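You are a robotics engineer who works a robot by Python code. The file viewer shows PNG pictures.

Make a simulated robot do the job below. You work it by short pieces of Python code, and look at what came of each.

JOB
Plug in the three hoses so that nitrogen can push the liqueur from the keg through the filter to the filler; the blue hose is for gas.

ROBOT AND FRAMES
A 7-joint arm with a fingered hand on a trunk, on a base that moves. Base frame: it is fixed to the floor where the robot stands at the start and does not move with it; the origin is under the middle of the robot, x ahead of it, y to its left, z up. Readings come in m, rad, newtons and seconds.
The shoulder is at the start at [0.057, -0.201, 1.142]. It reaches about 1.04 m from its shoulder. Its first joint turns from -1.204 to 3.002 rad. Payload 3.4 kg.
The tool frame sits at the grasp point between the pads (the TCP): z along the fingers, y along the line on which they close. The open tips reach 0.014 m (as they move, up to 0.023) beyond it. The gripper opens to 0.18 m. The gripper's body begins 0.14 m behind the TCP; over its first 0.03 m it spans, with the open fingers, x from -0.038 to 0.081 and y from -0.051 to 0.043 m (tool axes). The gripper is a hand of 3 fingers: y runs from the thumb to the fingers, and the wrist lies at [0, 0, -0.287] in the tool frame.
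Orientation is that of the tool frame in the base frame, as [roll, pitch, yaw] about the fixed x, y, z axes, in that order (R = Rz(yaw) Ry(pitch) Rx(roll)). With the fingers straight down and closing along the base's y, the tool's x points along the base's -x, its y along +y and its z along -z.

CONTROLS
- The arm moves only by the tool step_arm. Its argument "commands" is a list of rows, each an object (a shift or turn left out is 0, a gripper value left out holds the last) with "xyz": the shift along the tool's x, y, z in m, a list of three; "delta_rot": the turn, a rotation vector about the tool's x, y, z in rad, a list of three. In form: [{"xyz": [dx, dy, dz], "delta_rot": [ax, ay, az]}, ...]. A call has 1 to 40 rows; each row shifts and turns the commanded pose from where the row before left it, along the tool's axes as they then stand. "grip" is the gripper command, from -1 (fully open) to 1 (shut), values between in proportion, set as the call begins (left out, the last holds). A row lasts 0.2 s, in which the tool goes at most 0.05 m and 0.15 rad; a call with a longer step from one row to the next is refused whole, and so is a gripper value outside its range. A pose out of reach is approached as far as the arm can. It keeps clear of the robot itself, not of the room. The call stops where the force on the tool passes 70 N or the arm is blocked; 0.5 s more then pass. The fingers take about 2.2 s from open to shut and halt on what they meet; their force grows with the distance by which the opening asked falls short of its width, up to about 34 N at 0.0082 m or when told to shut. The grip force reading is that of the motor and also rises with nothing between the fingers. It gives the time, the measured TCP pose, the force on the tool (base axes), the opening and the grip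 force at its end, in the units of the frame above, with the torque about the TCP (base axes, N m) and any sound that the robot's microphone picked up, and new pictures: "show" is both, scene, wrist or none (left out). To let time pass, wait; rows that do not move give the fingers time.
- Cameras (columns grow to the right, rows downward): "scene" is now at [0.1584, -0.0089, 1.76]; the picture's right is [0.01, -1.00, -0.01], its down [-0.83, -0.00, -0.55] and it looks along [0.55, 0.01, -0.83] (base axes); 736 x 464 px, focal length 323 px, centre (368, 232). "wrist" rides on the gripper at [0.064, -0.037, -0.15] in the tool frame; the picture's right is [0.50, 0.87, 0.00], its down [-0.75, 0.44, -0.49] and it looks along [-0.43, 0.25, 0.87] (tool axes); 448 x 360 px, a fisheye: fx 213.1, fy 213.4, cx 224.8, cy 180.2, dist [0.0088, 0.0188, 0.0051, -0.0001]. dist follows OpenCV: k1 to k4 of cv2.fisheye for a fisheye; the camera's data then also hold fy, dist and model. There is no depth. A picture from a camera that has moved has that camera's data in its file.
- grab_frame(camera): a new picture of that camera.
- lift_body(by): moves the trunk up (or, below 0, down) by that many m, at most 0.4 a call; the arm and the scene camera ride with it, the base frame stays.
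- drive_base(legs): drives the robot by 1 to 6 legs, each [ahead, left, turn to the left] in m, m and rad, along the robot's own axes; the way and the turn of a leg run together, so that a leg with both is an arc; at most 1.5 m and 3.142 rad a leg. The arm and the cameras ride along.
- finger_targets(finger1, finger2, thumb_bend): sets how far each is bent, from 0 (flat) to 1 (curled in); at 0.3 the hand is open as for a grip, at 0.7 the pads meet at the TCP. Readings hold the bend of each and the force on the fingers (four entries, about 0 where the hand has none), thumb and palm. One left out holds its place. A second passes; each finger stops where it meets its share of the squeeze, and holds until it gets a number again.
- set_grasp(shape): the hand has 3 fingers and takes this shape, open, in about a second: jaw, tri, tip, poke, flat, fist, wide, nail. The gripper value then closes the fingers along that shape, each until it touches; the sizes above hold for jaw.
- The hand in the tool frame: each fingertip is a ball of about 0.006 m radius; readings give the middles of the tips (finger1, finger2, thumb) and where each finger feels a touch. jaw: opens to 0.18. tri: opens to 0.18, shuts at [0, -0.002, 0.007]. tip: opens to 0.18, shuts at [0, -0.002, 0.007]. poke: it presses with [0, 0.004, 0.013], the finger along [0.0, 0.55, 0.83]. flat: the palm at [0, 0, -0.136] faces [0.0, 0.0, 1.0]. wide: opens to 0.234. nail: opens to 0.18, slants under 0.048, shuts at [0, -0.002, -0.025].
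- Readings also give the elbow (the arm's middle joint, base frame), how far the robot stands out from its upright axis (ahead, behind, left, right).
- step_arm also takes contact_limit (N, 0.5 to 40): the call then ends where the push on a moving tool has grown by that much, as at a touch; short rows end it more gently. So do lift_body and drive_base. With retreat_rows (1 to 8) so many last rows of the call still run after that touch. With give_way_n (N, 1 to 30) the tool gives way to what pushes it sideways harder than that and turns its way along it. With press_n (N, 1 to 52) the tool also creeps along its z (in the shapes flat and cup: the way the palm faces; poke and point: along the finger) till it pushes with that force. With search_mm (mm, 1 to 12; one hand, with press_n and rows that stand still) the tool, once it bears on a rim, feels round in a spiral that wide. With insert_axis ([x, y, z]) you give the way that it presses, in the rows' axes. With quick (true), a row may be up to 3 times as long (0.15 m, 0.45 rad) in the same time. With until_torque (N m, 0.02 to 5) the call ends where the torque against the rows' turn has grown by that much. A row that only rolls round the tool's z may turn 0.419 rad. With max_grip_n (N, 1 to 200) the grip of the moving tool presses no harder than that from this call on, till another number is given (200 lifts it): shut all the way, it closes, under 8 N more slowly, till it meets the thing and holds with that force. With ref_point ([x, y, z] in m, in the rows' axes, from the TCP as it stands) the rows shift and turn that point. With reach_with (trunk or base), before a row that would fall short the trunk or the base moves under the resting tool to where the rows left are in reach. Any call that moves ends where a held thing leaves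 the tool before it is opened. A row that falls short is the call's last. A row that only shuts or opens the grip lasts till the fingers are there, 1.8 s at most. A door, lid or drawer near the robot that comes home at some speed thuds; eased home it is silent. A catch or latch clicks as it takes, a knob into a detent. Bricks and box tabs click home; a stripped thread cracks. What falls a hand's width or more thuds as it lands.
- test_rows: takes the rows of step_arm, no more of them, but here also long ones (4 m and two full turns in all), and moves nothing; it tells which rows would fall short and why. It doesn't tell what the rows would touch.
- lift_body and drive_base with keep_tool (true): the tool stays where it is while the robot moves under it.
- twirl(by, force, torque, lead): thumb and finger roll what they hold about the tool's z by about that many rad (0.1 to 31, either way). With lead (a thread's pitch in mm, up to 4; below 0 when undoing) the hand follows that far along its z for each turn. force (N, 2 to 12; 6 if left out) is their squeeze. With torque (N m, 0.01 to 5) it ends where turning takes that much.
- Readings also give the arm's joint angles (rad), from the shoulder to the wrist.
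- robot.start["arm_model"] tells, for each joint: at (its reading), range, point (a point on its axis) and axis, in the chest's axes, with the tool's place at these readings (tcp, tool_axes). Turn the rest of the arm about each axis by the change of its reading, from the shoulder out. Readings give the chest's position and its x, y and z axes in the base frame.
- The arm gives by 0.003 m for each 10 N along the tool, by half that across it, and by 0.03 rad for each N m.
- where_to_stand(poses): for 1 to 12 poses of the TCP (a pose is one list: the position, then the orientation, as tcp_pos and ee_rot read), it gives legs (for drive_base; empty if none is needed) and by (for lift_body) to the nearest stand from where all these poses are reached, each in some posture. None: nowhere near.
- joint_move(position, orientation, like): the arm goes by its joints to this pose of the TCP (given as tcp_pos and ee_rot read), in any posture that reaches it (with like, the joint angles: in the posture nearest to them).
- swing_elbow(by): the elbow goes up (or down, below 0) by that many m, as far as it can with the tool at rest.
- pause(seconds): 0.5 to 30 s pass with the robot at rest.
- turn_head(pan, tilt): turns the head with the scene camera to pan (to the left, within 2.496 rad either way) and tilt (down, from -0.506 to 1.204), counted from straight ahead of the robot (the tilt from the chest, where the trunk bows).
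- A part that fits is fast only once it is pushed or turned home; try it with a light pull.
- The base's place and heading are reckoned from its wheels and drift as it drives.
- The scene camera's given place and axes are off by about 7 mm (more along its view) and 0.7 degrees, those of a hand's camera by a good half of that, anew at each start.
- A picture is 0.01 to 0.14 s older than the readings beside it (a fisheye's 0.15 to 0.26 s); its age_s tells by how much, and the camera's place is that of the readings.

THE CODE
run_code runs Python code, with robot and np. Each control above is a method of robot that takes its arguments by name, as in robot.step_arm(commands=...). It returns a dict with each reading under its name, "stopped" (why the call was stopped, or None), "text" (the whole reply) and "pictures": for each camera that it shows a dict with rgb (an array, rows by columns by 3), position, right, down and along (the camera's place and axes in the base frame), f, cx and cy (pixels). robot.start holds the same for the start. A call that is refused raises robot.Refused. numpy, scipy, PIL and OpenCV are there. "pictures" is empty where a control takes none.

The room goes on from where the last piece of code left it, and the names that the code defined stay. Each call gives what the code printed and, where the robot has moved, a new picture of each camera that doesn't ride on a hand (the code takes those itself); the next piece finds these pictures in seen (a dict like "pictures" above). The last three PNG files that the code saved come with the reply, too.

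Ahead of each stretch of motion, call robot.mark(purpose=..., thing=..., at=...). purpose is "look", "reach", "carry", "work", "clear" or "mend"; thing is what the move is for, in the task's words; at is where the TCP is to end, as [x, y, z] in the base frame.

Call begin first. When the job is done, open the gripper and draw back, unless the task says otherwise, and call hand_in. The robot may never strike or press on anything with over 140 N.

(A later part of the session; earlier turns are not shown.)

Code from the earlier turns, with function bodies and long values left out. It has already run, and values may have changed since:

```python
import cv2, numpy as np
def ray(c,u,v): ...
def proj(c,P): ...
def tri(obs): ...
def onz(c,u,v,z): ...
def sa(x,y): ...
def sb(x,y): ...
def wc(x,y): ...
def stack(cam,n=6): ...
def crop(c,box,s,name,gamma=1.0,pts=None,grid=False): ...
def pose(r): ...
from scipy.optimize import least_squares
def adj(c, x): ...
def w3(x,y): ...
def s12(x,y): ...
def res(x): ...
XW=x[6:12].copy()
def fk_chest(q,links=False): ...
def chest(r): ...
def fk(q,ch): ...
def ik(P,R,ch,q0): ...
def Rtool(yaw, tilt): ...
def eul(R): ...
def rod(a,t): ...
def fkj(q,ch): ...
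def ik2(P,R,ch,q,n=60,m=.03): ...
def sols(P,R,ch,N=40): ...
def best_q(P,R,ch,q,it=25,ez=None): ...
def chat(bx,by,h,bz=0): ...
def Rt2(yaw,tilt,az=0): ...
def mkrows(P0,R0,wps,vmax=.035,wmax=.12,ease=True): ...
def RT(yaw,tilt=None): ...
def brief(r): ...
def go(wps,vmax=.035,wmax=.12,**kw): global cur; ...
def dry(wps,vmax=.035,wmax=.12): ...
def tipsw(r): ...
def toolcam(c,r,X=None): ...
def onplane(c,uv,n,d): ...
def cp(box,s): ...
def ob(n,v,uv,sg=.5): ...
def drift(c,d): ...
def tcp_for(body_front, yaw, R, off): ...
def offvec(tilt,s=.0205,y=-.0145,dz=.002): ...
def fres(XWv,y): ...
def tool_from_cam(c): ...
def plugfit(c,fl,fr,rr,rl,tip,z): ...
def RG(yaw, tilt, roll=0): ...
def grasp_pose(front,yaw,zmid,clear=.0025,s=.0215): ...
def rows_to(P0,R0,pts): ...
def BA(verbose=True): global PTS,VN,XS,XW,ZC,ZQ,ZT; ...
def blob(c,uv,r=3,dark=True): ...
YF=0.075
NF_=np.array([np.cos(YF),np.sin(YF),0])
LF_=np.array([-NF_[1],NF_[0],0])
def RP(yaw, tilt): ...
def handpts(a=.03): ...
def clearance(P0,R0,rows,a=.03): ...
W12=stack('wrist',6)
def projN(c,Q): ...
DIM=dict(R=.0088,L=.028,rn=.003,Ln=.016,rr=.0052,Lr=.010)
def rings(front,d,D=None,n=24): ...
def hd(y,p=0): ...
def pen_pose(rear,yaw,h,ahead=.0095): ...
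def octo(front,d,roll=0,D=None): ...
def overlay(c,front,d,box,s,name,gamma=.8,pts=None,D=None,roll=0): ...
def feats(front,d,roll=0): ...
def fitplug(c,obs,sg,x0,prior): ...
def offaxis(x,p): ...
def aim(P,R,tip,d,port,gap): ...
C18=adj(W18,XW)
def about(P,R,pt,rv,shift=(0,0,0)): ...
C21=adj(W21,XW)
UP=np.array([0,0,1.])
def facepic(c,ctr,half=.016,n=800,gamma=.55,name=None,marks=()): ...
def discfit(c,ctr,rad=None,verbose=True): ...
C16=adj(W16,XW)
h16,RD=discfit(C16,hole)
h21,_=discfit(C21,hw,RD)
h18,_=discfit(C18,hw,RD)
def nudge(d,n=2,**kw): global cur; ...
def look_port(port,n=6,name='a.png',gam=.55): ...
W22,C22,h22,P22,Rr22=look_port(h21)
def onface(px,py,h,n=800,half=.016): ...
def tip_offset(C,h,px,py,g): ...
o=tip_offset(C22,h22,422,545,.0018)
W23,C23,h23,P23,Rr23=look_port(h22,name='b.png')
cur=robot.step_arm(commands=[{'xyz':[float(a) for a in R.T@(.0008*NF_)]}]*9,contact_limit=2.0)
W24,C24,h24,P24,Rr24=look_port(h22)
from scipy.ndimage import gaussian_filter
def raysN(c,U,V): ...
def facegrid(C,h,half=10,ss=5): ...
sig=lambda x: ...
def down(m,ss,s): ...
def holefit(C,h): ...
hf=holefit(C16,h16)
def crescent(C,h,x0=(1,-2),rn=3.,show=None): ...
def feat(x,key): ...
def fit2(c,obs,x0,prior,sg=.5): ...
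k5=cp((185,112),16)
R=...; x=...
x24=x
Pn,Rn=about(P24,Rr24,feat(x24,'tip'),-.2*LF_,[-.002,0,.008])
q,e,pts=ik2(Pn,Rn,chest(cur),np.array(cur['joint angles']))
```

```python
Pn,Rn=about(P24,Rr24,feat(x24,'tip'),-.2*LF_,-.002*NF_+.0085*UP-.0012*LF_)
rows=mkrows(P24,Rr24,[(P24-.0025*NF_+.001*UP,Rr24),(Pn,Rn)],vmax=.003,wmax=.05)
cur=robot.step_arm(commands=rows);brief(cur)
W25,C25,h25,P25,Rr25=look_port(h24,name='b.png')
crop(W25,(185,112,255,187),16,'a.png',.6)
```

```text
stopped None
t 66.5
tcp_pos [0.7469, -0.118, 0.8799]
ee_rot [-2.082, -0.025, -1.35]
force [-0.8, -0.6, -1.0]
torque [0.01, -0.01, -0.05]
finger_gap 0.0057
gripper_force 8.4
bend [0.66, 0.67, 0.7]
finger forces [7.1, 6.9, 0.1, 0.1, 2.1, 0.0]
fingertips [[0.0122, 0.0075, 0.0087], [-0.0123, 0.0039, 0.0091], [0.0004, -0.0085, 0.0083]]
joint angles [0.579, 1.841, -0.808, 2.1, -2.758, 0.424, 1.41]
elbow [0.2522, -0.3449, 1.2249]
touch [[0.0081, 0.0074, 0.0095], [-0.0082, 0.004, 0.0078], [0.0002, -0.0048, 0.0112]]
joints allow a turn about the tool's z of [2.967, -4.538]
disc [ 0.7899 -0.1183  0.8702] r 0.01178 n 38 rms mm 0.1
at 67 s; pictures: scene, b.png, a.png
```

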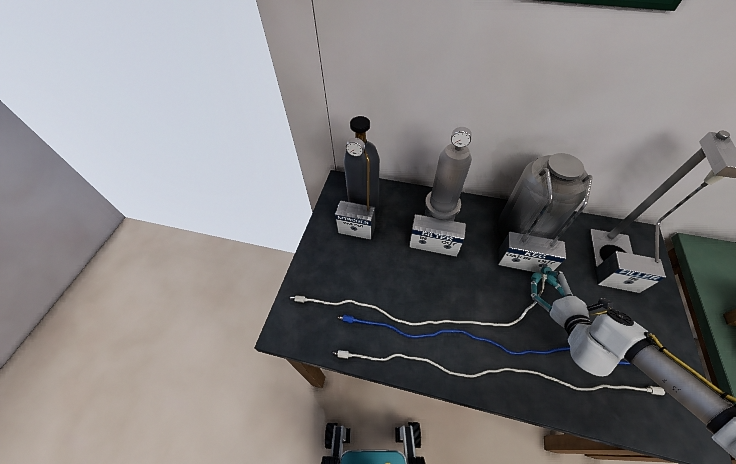

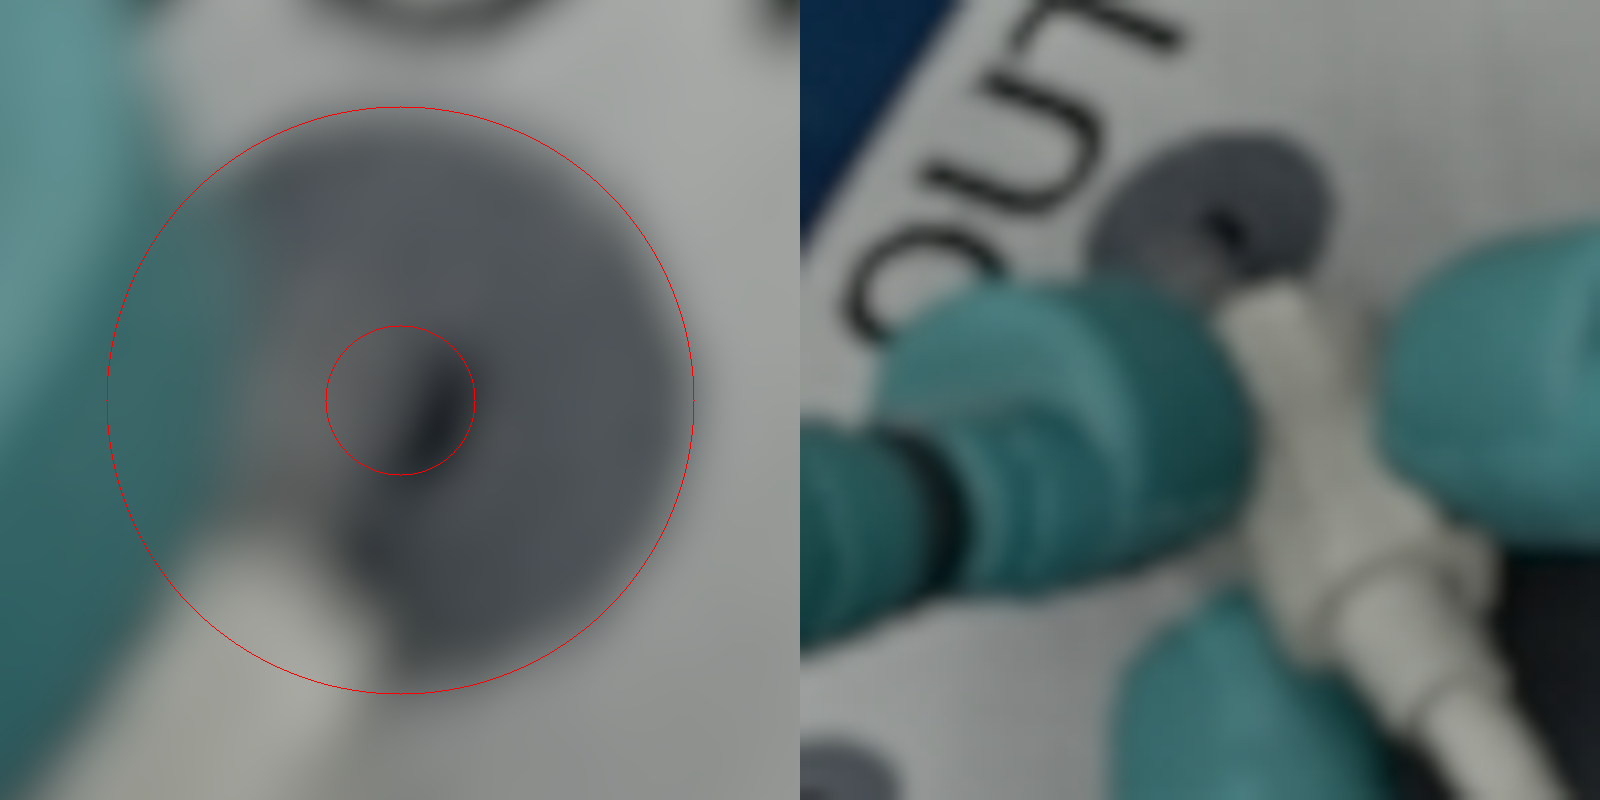

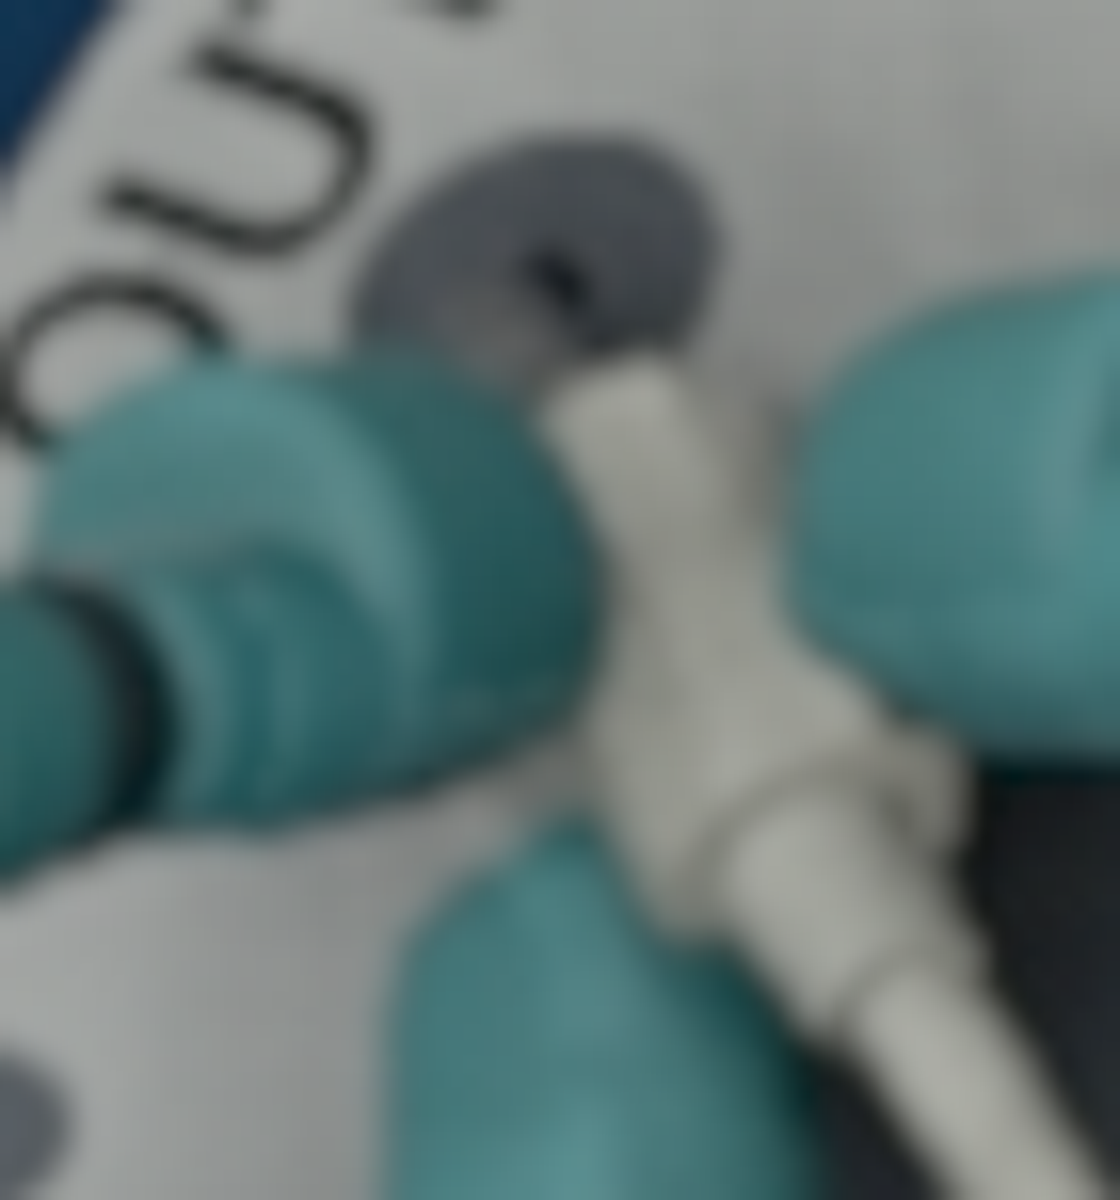

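```python
print(tip_offset(C25,h25,355,320,.0015))
R=pose(cur)[1]
rows=[{'xyz':[float(a) for a in R.T@d]} for d in(-.001*LF_+.0006*NF_,.001*NF_,.001*NF_)]+[{'xyz':[0,0,0]}]*3
cur=robot.step_arm(commands=rows);brief(cur)
W26,C26,h26,P26,Rr26=look_port(h25,name='b.png')
```

```text
[0.0011 0.0043]
stopped None
t 67.8
tcp_pos [0.747, -0.12, 0.882]
ee_rot [-2.082, -0.025, -1.35]
force [-2.5, 0.2, 0.1]
torque [0.01, 0.03, 0.01]
finger_gap 0.0057
gripper_force 8.7
bend [0.66, 0.67, 0.7]
finger forces [7.3, 7.1, 0.0, 0.1, 1.8, 0.0]
fingertips [[0.0122, 0.0075, 0.0087], [-0.0123, 0.0039, 0.0091], [0.0004, -0.008, 0.0085]]
joint angles [0.665, 1.824, -0.873, 2.082, -2.698, 0.419, 1.328]
elbow [0.25, -0.3481, 1.2143]
mean force [-2.29, -0.26, -0.19]
touch [[0.009, 0.0081, 0.009], [-0.0081, 0.0045, 0.0077], [-0.001, -0.0038, 0.0112]]
joints allow a turn about the tool's z of [2.967, -4.538]
disc [ 0.7897 -0.1162  0.8702] r 0.01178 n 34 rms mm 0.11
at 68 s; pictures: scene, b.png
```

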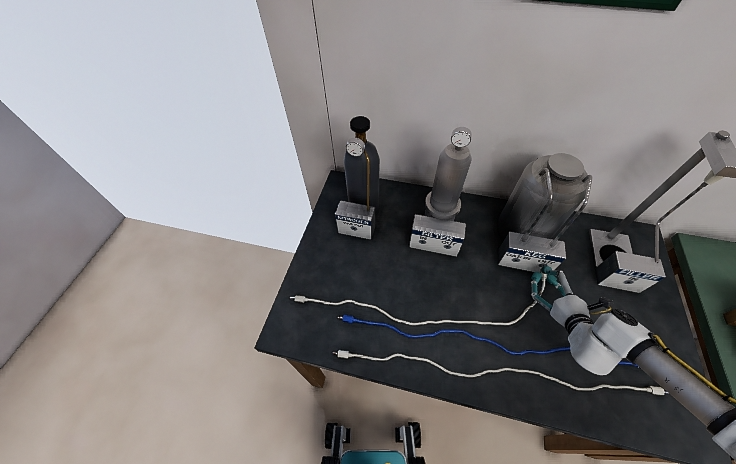

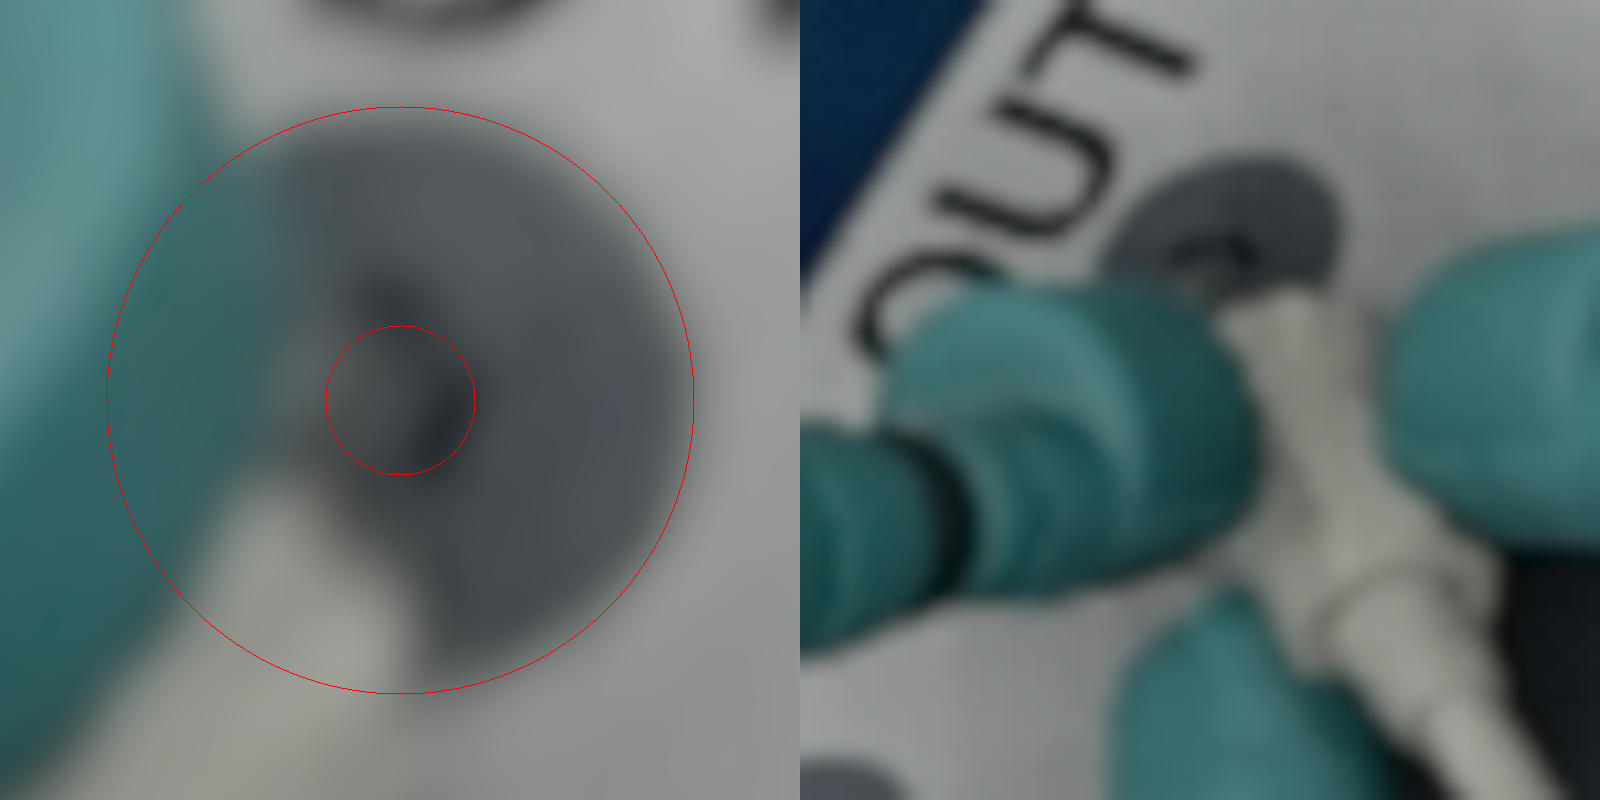

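```python
R=pose(cur)[1]
rows=[{'xyz':[float(a) for a in R.T@(-.00035*LF_-.001*UP)]}]*4+[{'xyz':[0,0,0]}]*3
cur=robot.step_arm(commands=rows);brief(cur)
W27,C27,h27,P27,Rr27=look_port(h25,name='b.png');print((P27-P26)@NF_,(P27-P26)@LF_,(P27-P26)[2])
```

```text
stopped None
t 69.4
tcp_pos [0.7482, -0.1206, 0.8768]
ee_rot [-2.082, -0.025, -1.35]
force [0.1, 0.5, -1.1]
torque [0.0, -0.02, -0.02]
finger_gap 0.0052
gripper_force 7.4
bend [0.66, 0.67, 0.7]
finger forces [6.7, 7.0, 0.0, 0.0, 1.8, 0.1]
fingertips [[0.0122, 0.0075, 0.0087], [-0.0123, 0.0039, 0.0091], [0.0004, -0.008, 0.0085]]
joint angles [0.672, 1.817, -0.887, 2.079, -2.717, 0.417, 1.339]
elbow [0.2501, -0.3475, 1.2112]
mean force [-0.13, 0.31, 0.04]
touch [[0.0089, 0.0069, 0.0086], [-0.0079, 0.0054, 0.0077], [-0.0013, -0.0046, 0.0115]]
joints allow a turn about the tool's z of [2.967, -4.538]
disc [ 0.7898 -0.1164  0.8705] r 0.01178 n 36 rms mm 0.24
0.0006288755559079762 -0.0011039424634997194 -0.0040223556447815945
at 70 s; pictures: scene, b.png
```

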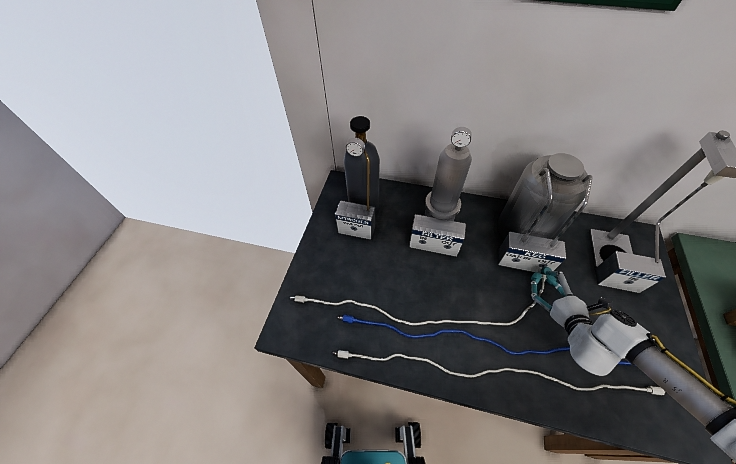

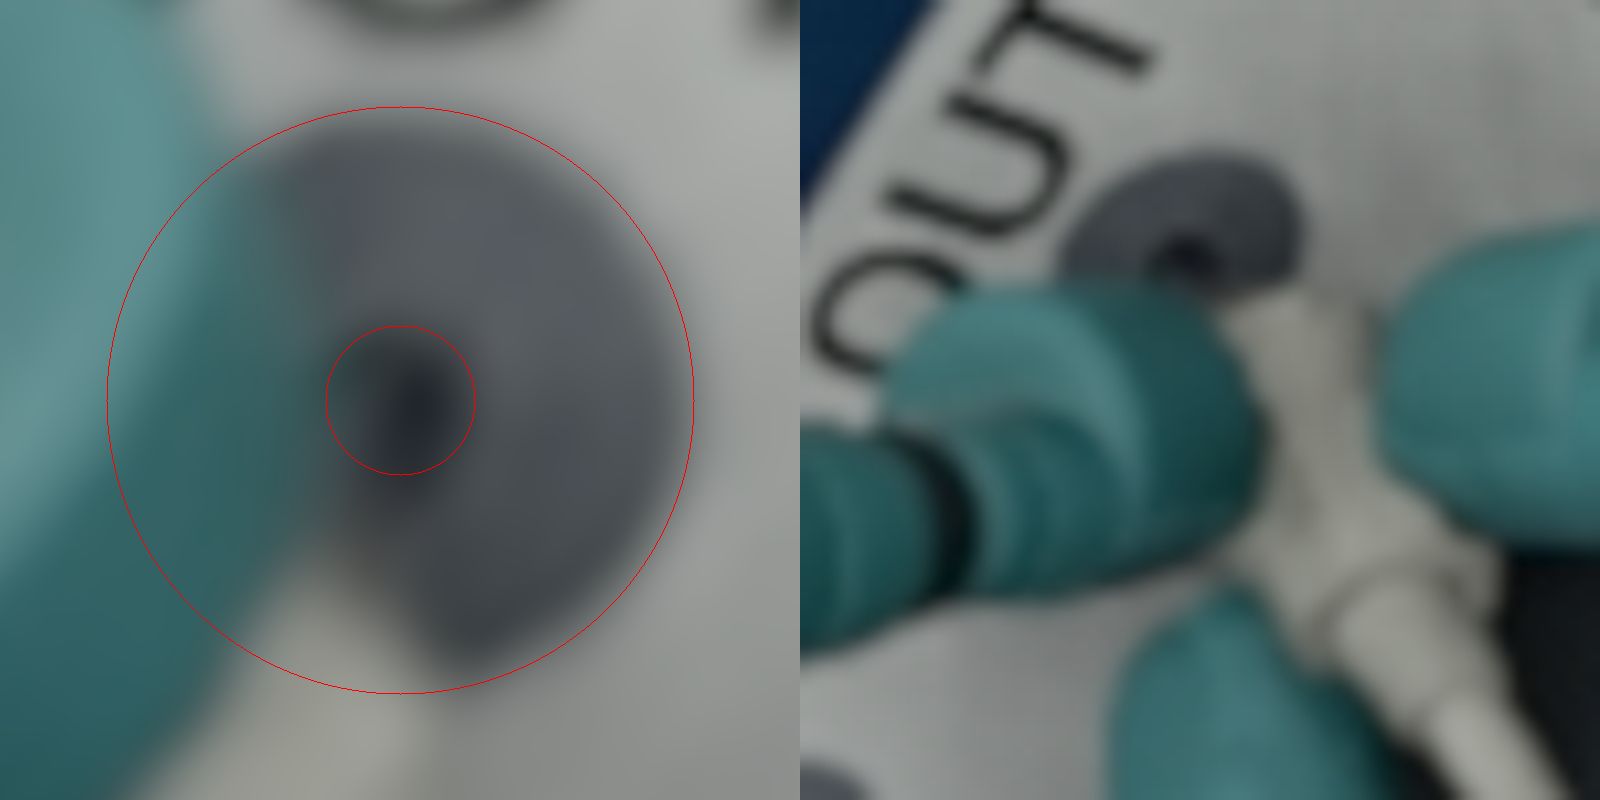

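```python
def pinoff(P,R,h):
    t=np.array(cur['fingertips']);pin=P+R@(.5*(t[0]+t[1]));e=pin-h;return np.array([e@NF_,e@LF_,e[2]])
print(pinoff(P27,Rr27,h27))
R=pose(cur)[1]
rows=[{'xyz':[float(a) for a in R.T@(.001*NF_+.0004*UP)]}]*5+[{'xyz':[float(a) for a in R.T@(.0012*NF_)]}]*3
cur=robot.step_arm(commands=rows,contact_limit=4);print(cur['text'])
W28,C28,h28,P28,Rr28=look_port(h25,name='b.png');print((P28-P27)@NF_,pinoff(P28,Rr28,h27))
```

```text
[-0.0366  0.0002 -0.0014]
t: 74.7
tcp_pos: [0.7537, -0.1208, 0.8779]
ee_rot: [-2.082, -0.025, -1.35]
force: [-1.0, 0.4, 0.7]
torque: [-0.02, 0.04, 0.01]
finger_gap: 0.0094
gripper_force: 7.6
shape: fingers
bend: [0.66, 0.67, 0.66]
finger forces: [6.9, 7.3, 0.0, 0.1, 0.0, 0.0]
fingertips: [[0.0129, 0.0073, 0.0083], [-0.0121, 0.0036, 0.0076], [0.0002, -0.0139, 0.007]]
touch: [[0.0086, 0.0058, 0.0089], [-0.0085, 0.0043, 0.008], -]
joint angles: [0.66, 1.81, -0.869, 2.061, -2.693, 0.41, 1.312]
elbow: [0.2504, -0.3415, 1.2093]
joints allow a turn about the tool's z of: [2.094, -4.538]
trunk travel left (down, up): [-0.249, 0.293]
robot x, y, heading: [0.0369, 0.1919, 0.309]
stands out: [0.607, 0.268, 0.263, 0.659]
chest position: [0.0769, 0.2012, 1.1434]
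chest axes: [[0.9446, 0.3031, -0.1262], [-0.3048, 0.9524, 0.006], [0.122, 0.0328, 0.992]]
head pan, tilt: [0.007, 0.981]
stopped in row 8: the force on the tool changed by as much as was asked; the commanded pose now lies on the row's line, as far along as the tool got
disc [ 0.7898 -0.1168  0.8705] r 0.01178 n 27 rms mm 0.08
0.0046437434214687484 [-0.0326 -0.0011  0.0001]
at 75 s; pictures: scene, b.png
```

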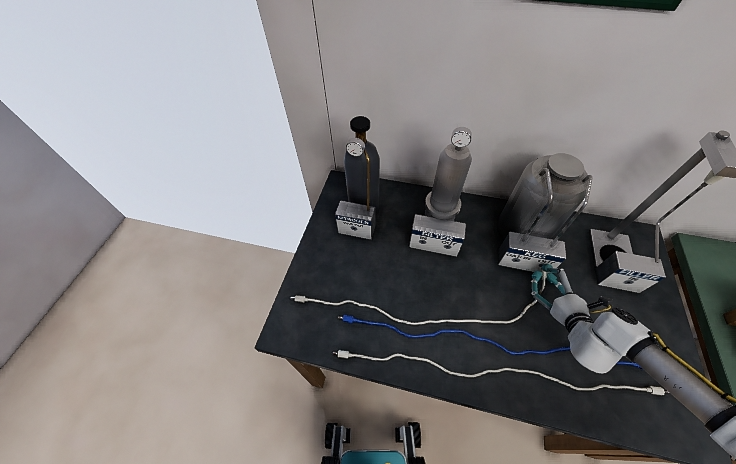

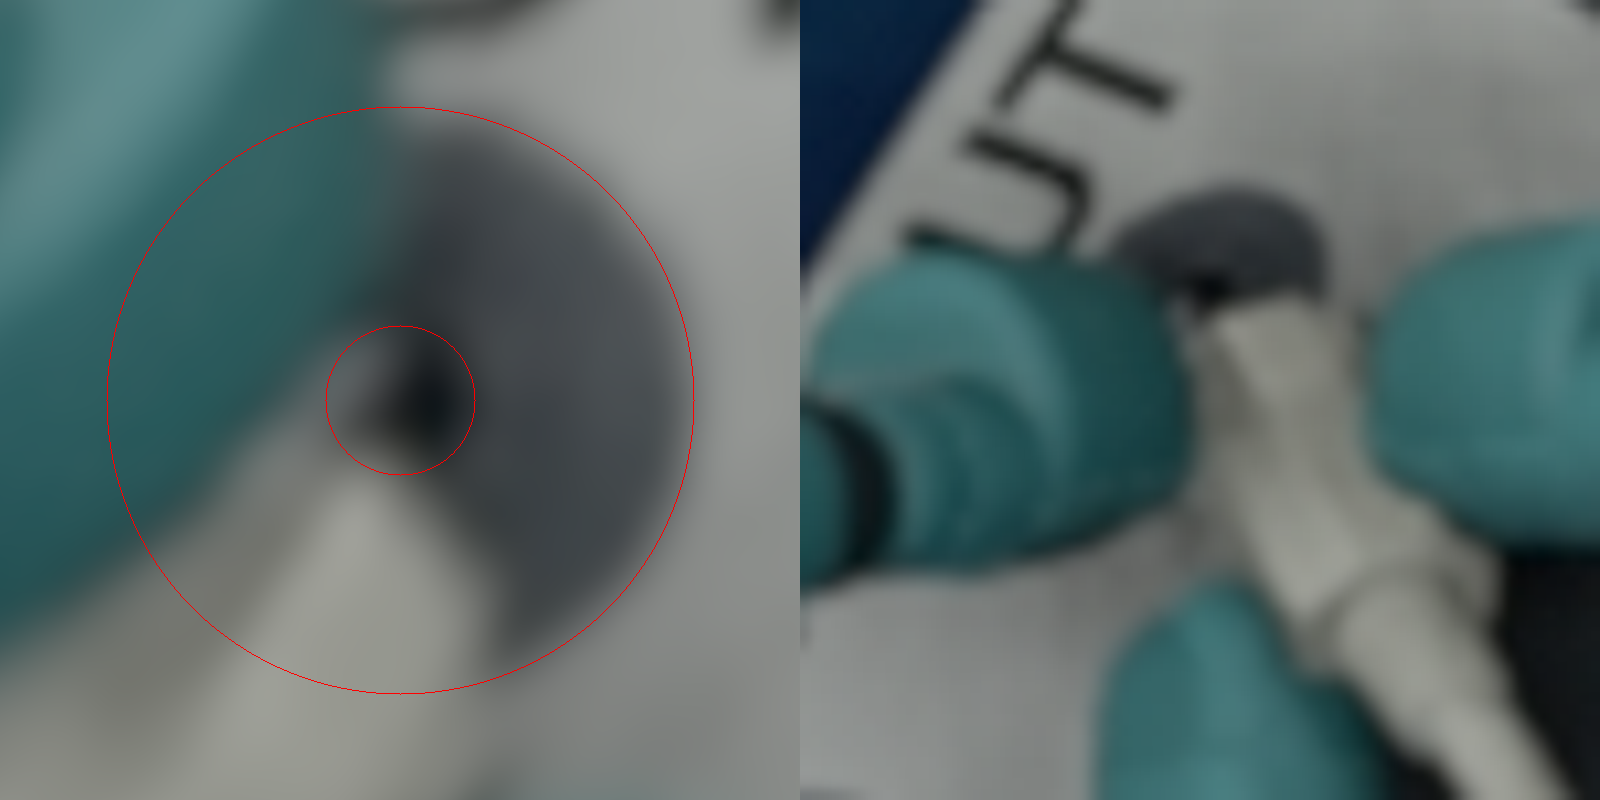

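```python
R=pose(cur)[1]
rows=[{'xyz':[float(a) for a in R.T@(.0013*NF_+.00004*LF_)]}]*14
cur=robot.step_arm(commands=rows,contact_limit=10);print(cur['text'])
W29=stack('wrist',6);P29,Rr29=tool_from_cam(W29);C29=adj(W29,XW);print((P29-P27)@NF_,pinoff(P29,Rr29,h27))
crop(W29,(185,112,255,187),16,'a.png',.6,pts=[proj(C29,h27)])
S29=stack('scene',4);crop(S29,(525,250,565,290),24,'c.png',.8)
```

```text
t: 77.8
tcp_pos: [0.7662, -0.1181, 0.8791]
ee_rot: [-2.086, -0.023, -1.352]
force: [-7.9, -1.2, 1.0]
torque: [-0.02, 0.09, -0.01]
finger_gap: 0.0084
gripper_force: 7.1
shape: fingers
bend: [0.67, 0.68, 0.66]
finger forces: [8.1, 6.9, 0.0, 0.0, 0.1, 0.0]
fingertips: [[0.0113, 0.0074, 0.0072], [-0.0108, 0.0029, 0.0078], [0.0002, -0.0139, 0.007]]
touch: [[0.008, 0.0071, 0.0073], [-0.0084, 0.0043, 0.0082], -]
joint angles: [0.616, 1.777, -0.808, 2.009, -2.616, 0.407, 1.227]
elbow: [0.2658, -0.3444, 1.2013]
joints allow a turn about the tool's z of: [2.094, -4.538]
trunk travel left (down, up): [-0.249, 0.293]
robot x, y, heading: [0.0369, 0.1919, 0.309]
stands out: [0.622, 0.268, 0.263, 0.659]
chest position: [0.0771, 0.2007, 1.1431]
chest axes: [[0.9447, 0.3029, -0.1254], [-0.3046, 0.9525, 0.0059], [0.1212, 0.0326, 0.9921]]
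head pan, tilt: [0.007, 0.981]
0.020248274683966568 [-0.0173  0.0003  0.0013]
at 78 s; pictures: scene, a.png, c.png
```

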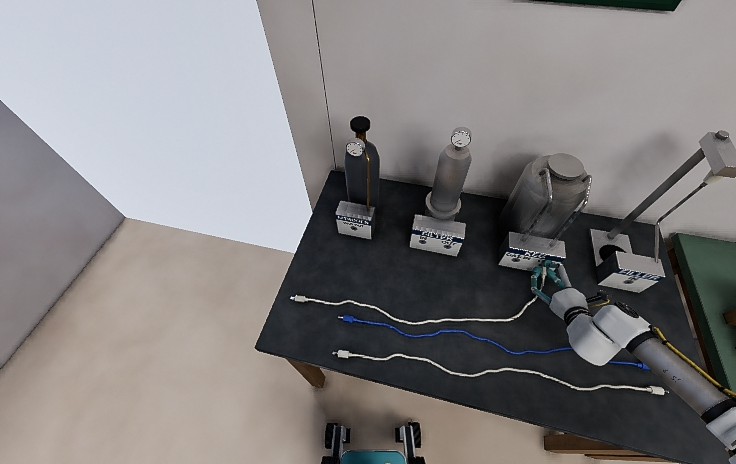

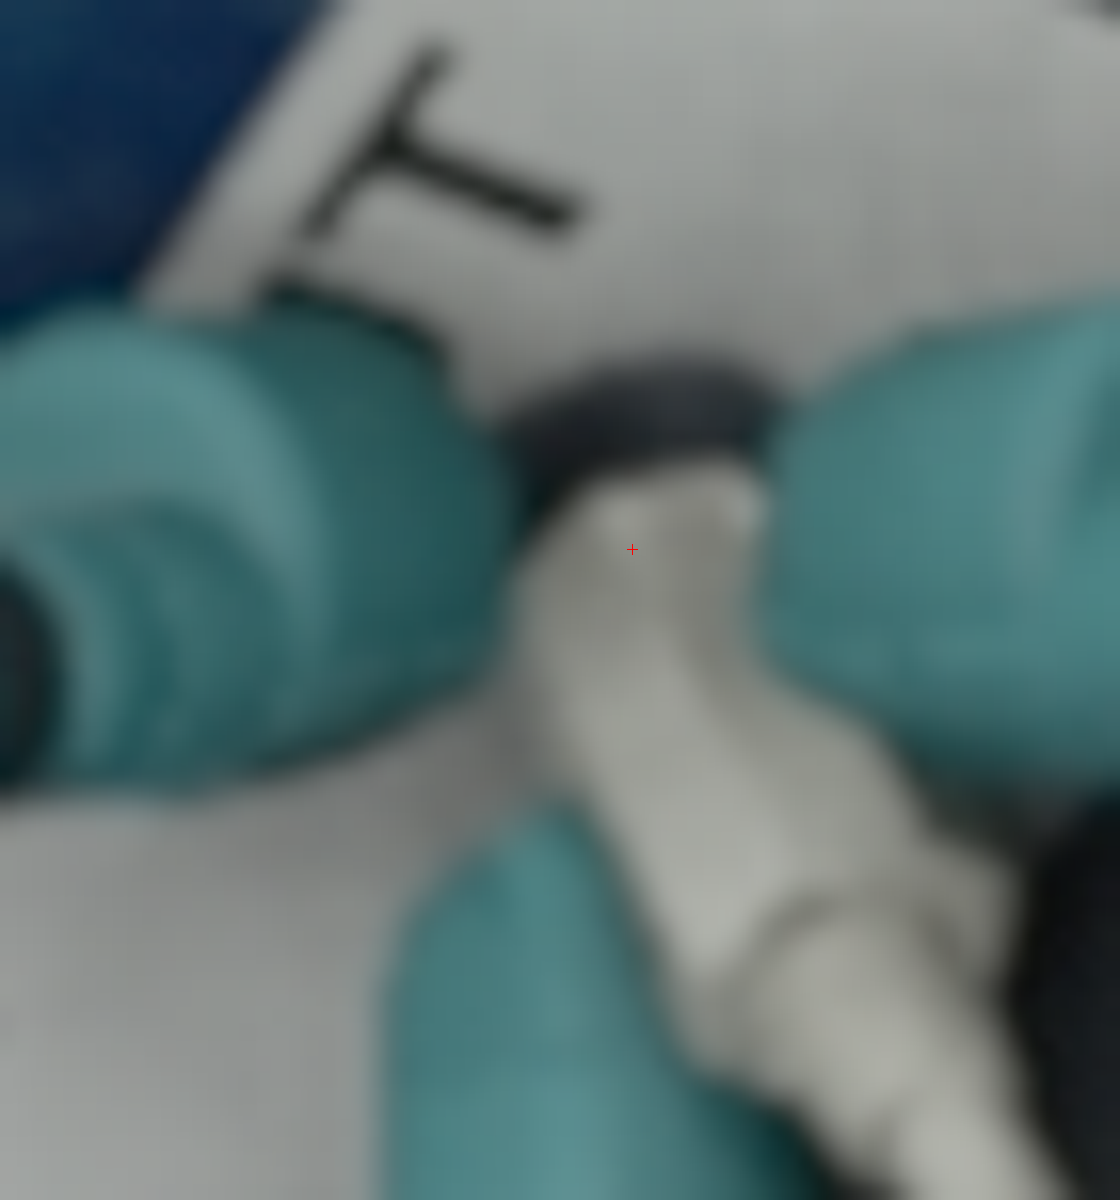

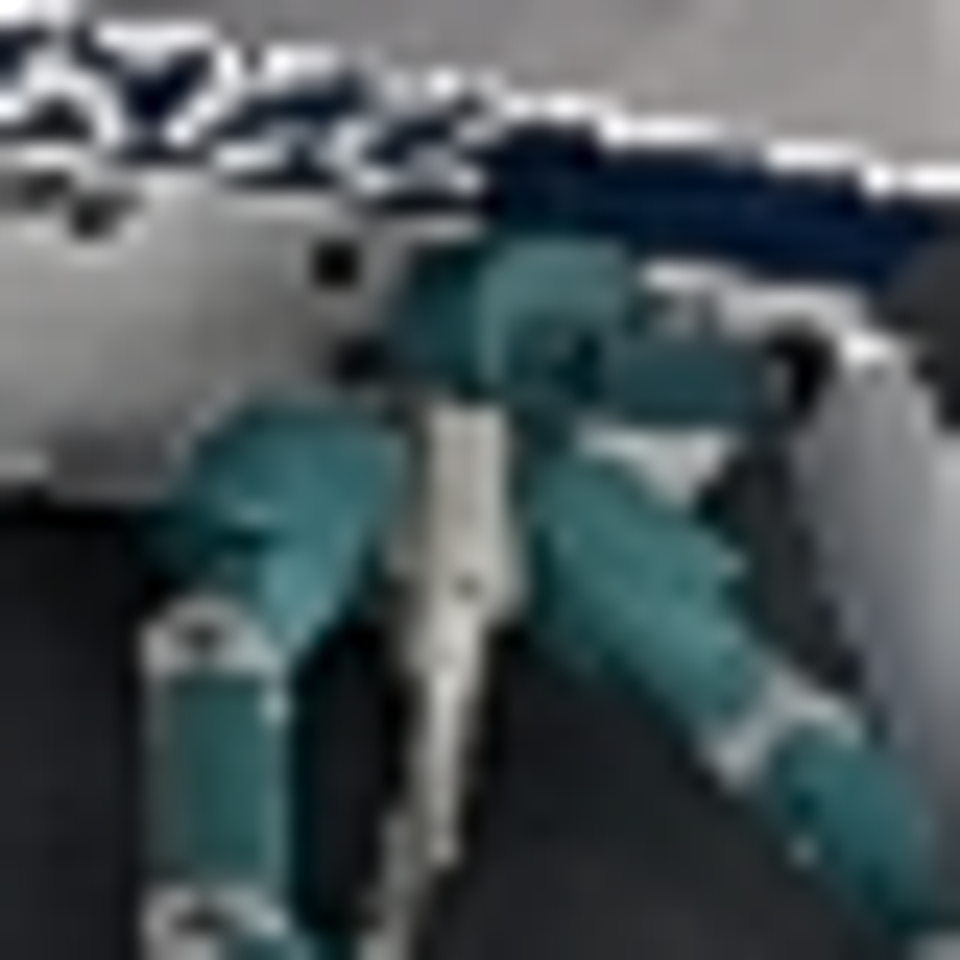

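```python
h29,_=discfit(C29,h27,RD) if False else (h27,0)
def seatfit(C,h,obs):
    x=fit2(C,obs,np.r_[h-.003*NF_,YF,0,0],lambda x:np.r_[offaxis(x,h)/.0005,x[4]/.06,(x[3]-YF)/.06,x[5]/.3]);print('gap body-face mm',round((h-x[:3])@NF_*1000,1));return x
# locate the disc from its visible rim and the lettering shift
facepic(C29,h27,half=.03,n=900,name='b.png');facepic(C27,h27,half=.03,n=900,name='c.png')
x=seatfit(C29,h27,{'F0':k5(742,455),'F1':k5(600,482),'F2':k5(512,590),'B2':k5(700,1000),'B7':k5(1018,860),'B3':k5(700,1068)})
overlay(C29,x[:3],hd(x[3],x[4]),(190,122,260,197),16,'a.png',roll=x[5],gamma=.6)
```

```text
plug [ 0.7862 -0.1174  0.87    0.051   0.0102 -0.0627] sd [0.0186 0.0234 0.0354] res [-2.3  0.1 -0.5  1.4  0.2 -0.5 -0.3 -2.2  0.9  2.1  0.5 -0.1 -0.1  1.5
  0.9  0.2 -0.4 -0.2]
gap body-face mm 3.7
at 78 s; pictures: b.png, c.png, a.png
```

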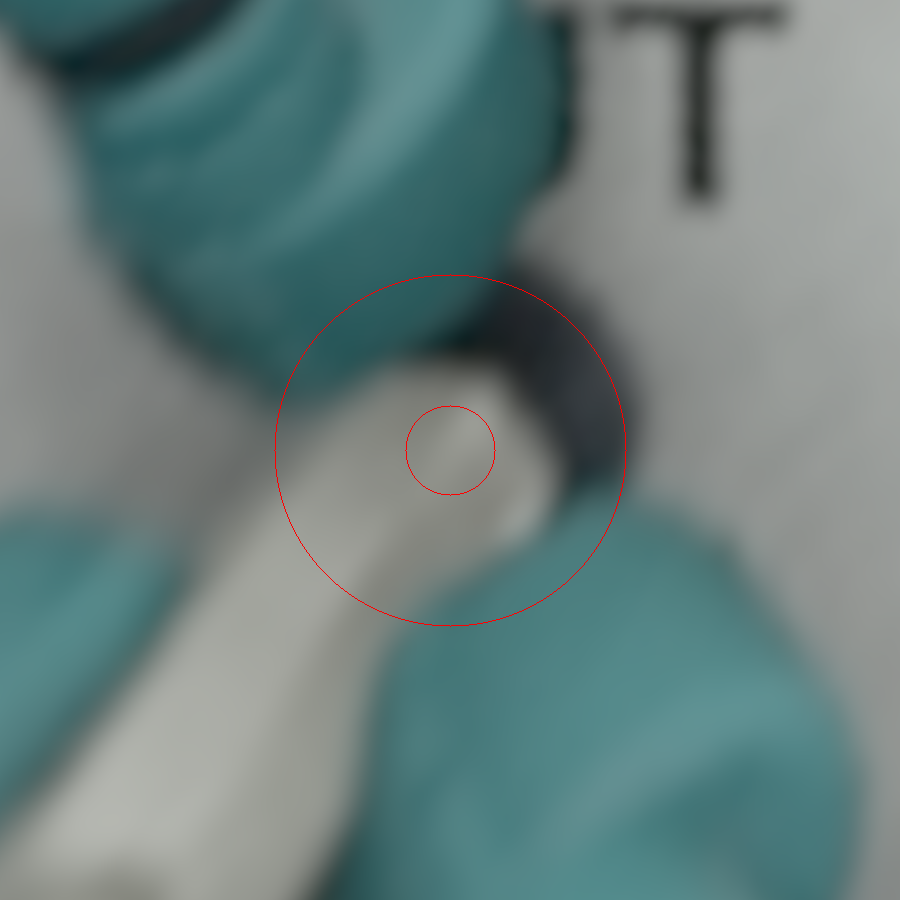

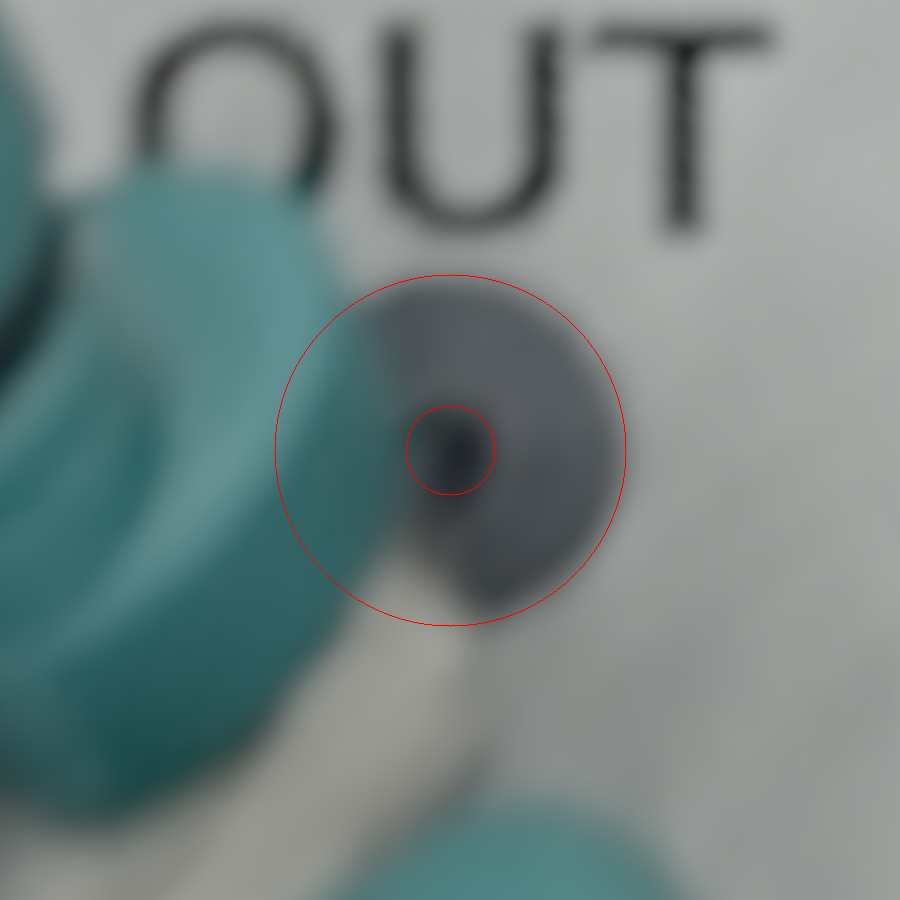

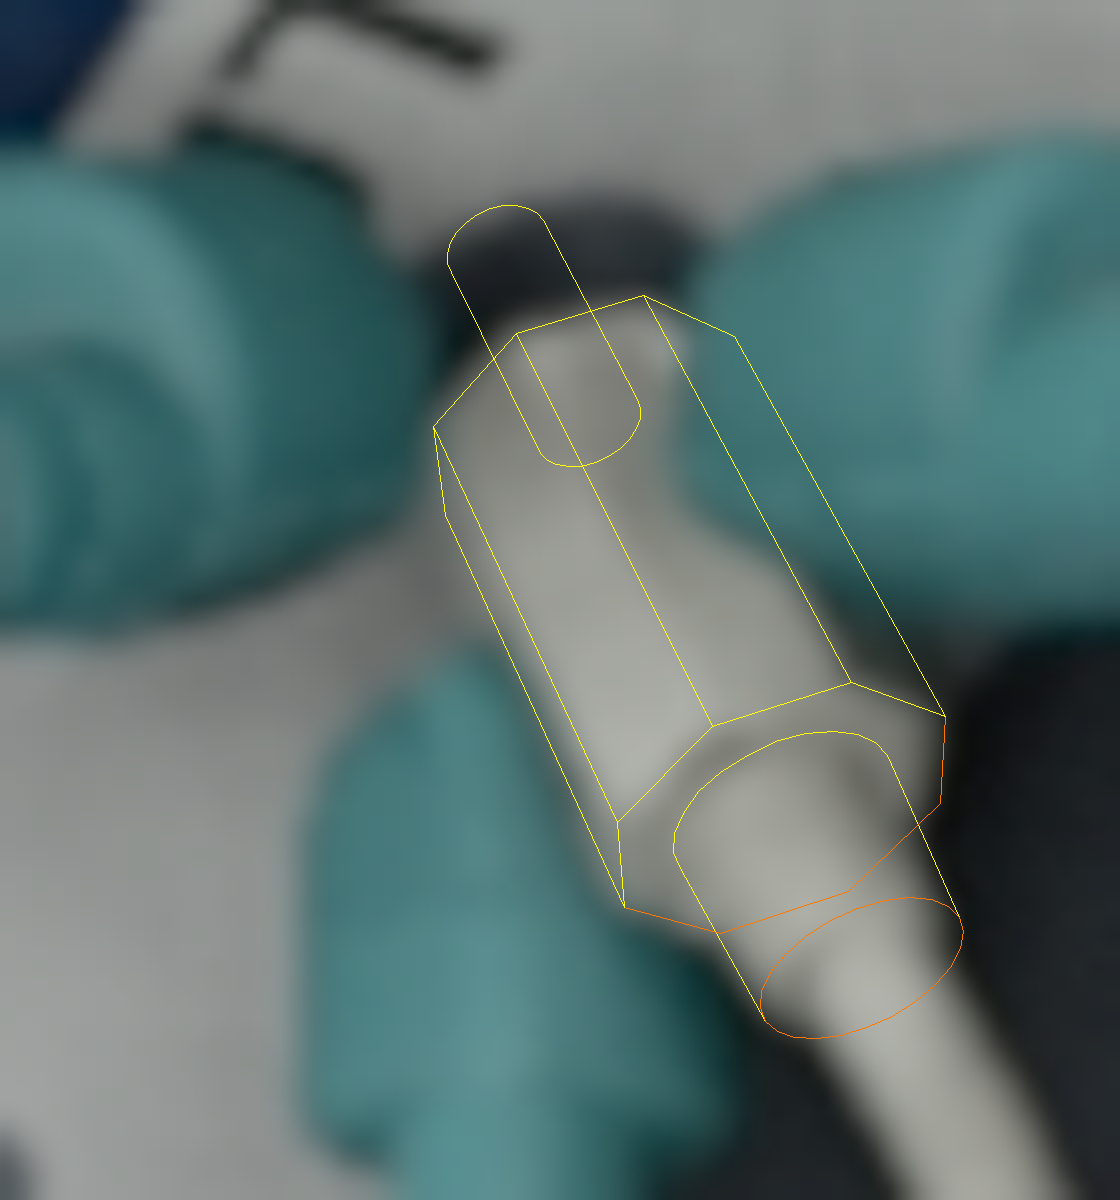

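```python
R=pose(cur)[1]
rows=[{'xyz':[float(a) for a in R.T@(-k*NF_)]} for k in(.002,.004,.006,.006,.004)]
cur=robot.step_arm(commands=rows,grip=.71);brief(cur)
W30,C30,h30,P30,Rr30=look_port(h27,name='b.png');print(pinoff(P30,Rr30,h30))
crop(W30,(180,105,250,180),16,'a.png',.6)
```

```text
stopped None
t 79.2
tcp_pos [0.7492, -0.1206, 0.8799]
ee_rot [-2.082, -0.023, -1.352]
force [-0.7, 0.1, -0.8]
torque [-0.01, 0.03, 0.0]
finger_gap 0.0267
gripper_force 0.0
bend [0.64, 0.64, 0.64]
finger forces [0.0, 0.1, 0.0, 0.0, 0.0, 0.1]
fingertips [[0.0164, 0.0092, 0.0066], [-0.017, 0.0102, 0.0069], [0.0, -0.0187, 0.0067]]
joint angles [0.677, 1.817, -0.888, 2.077, -2.705, 0.417, 1.326]
elbow [0.2514, -0.3455, 1.2103]
joints allow a turn about the tool's z of [2.967, -4.538]
disc [ 0.7898 -0.1168  0.8686] r 0.01178 n 25 rms mm 0.11
[-0.04   -0.0004 -0.    ]
at 79 s; pictures: scene, b.png, a.png
```

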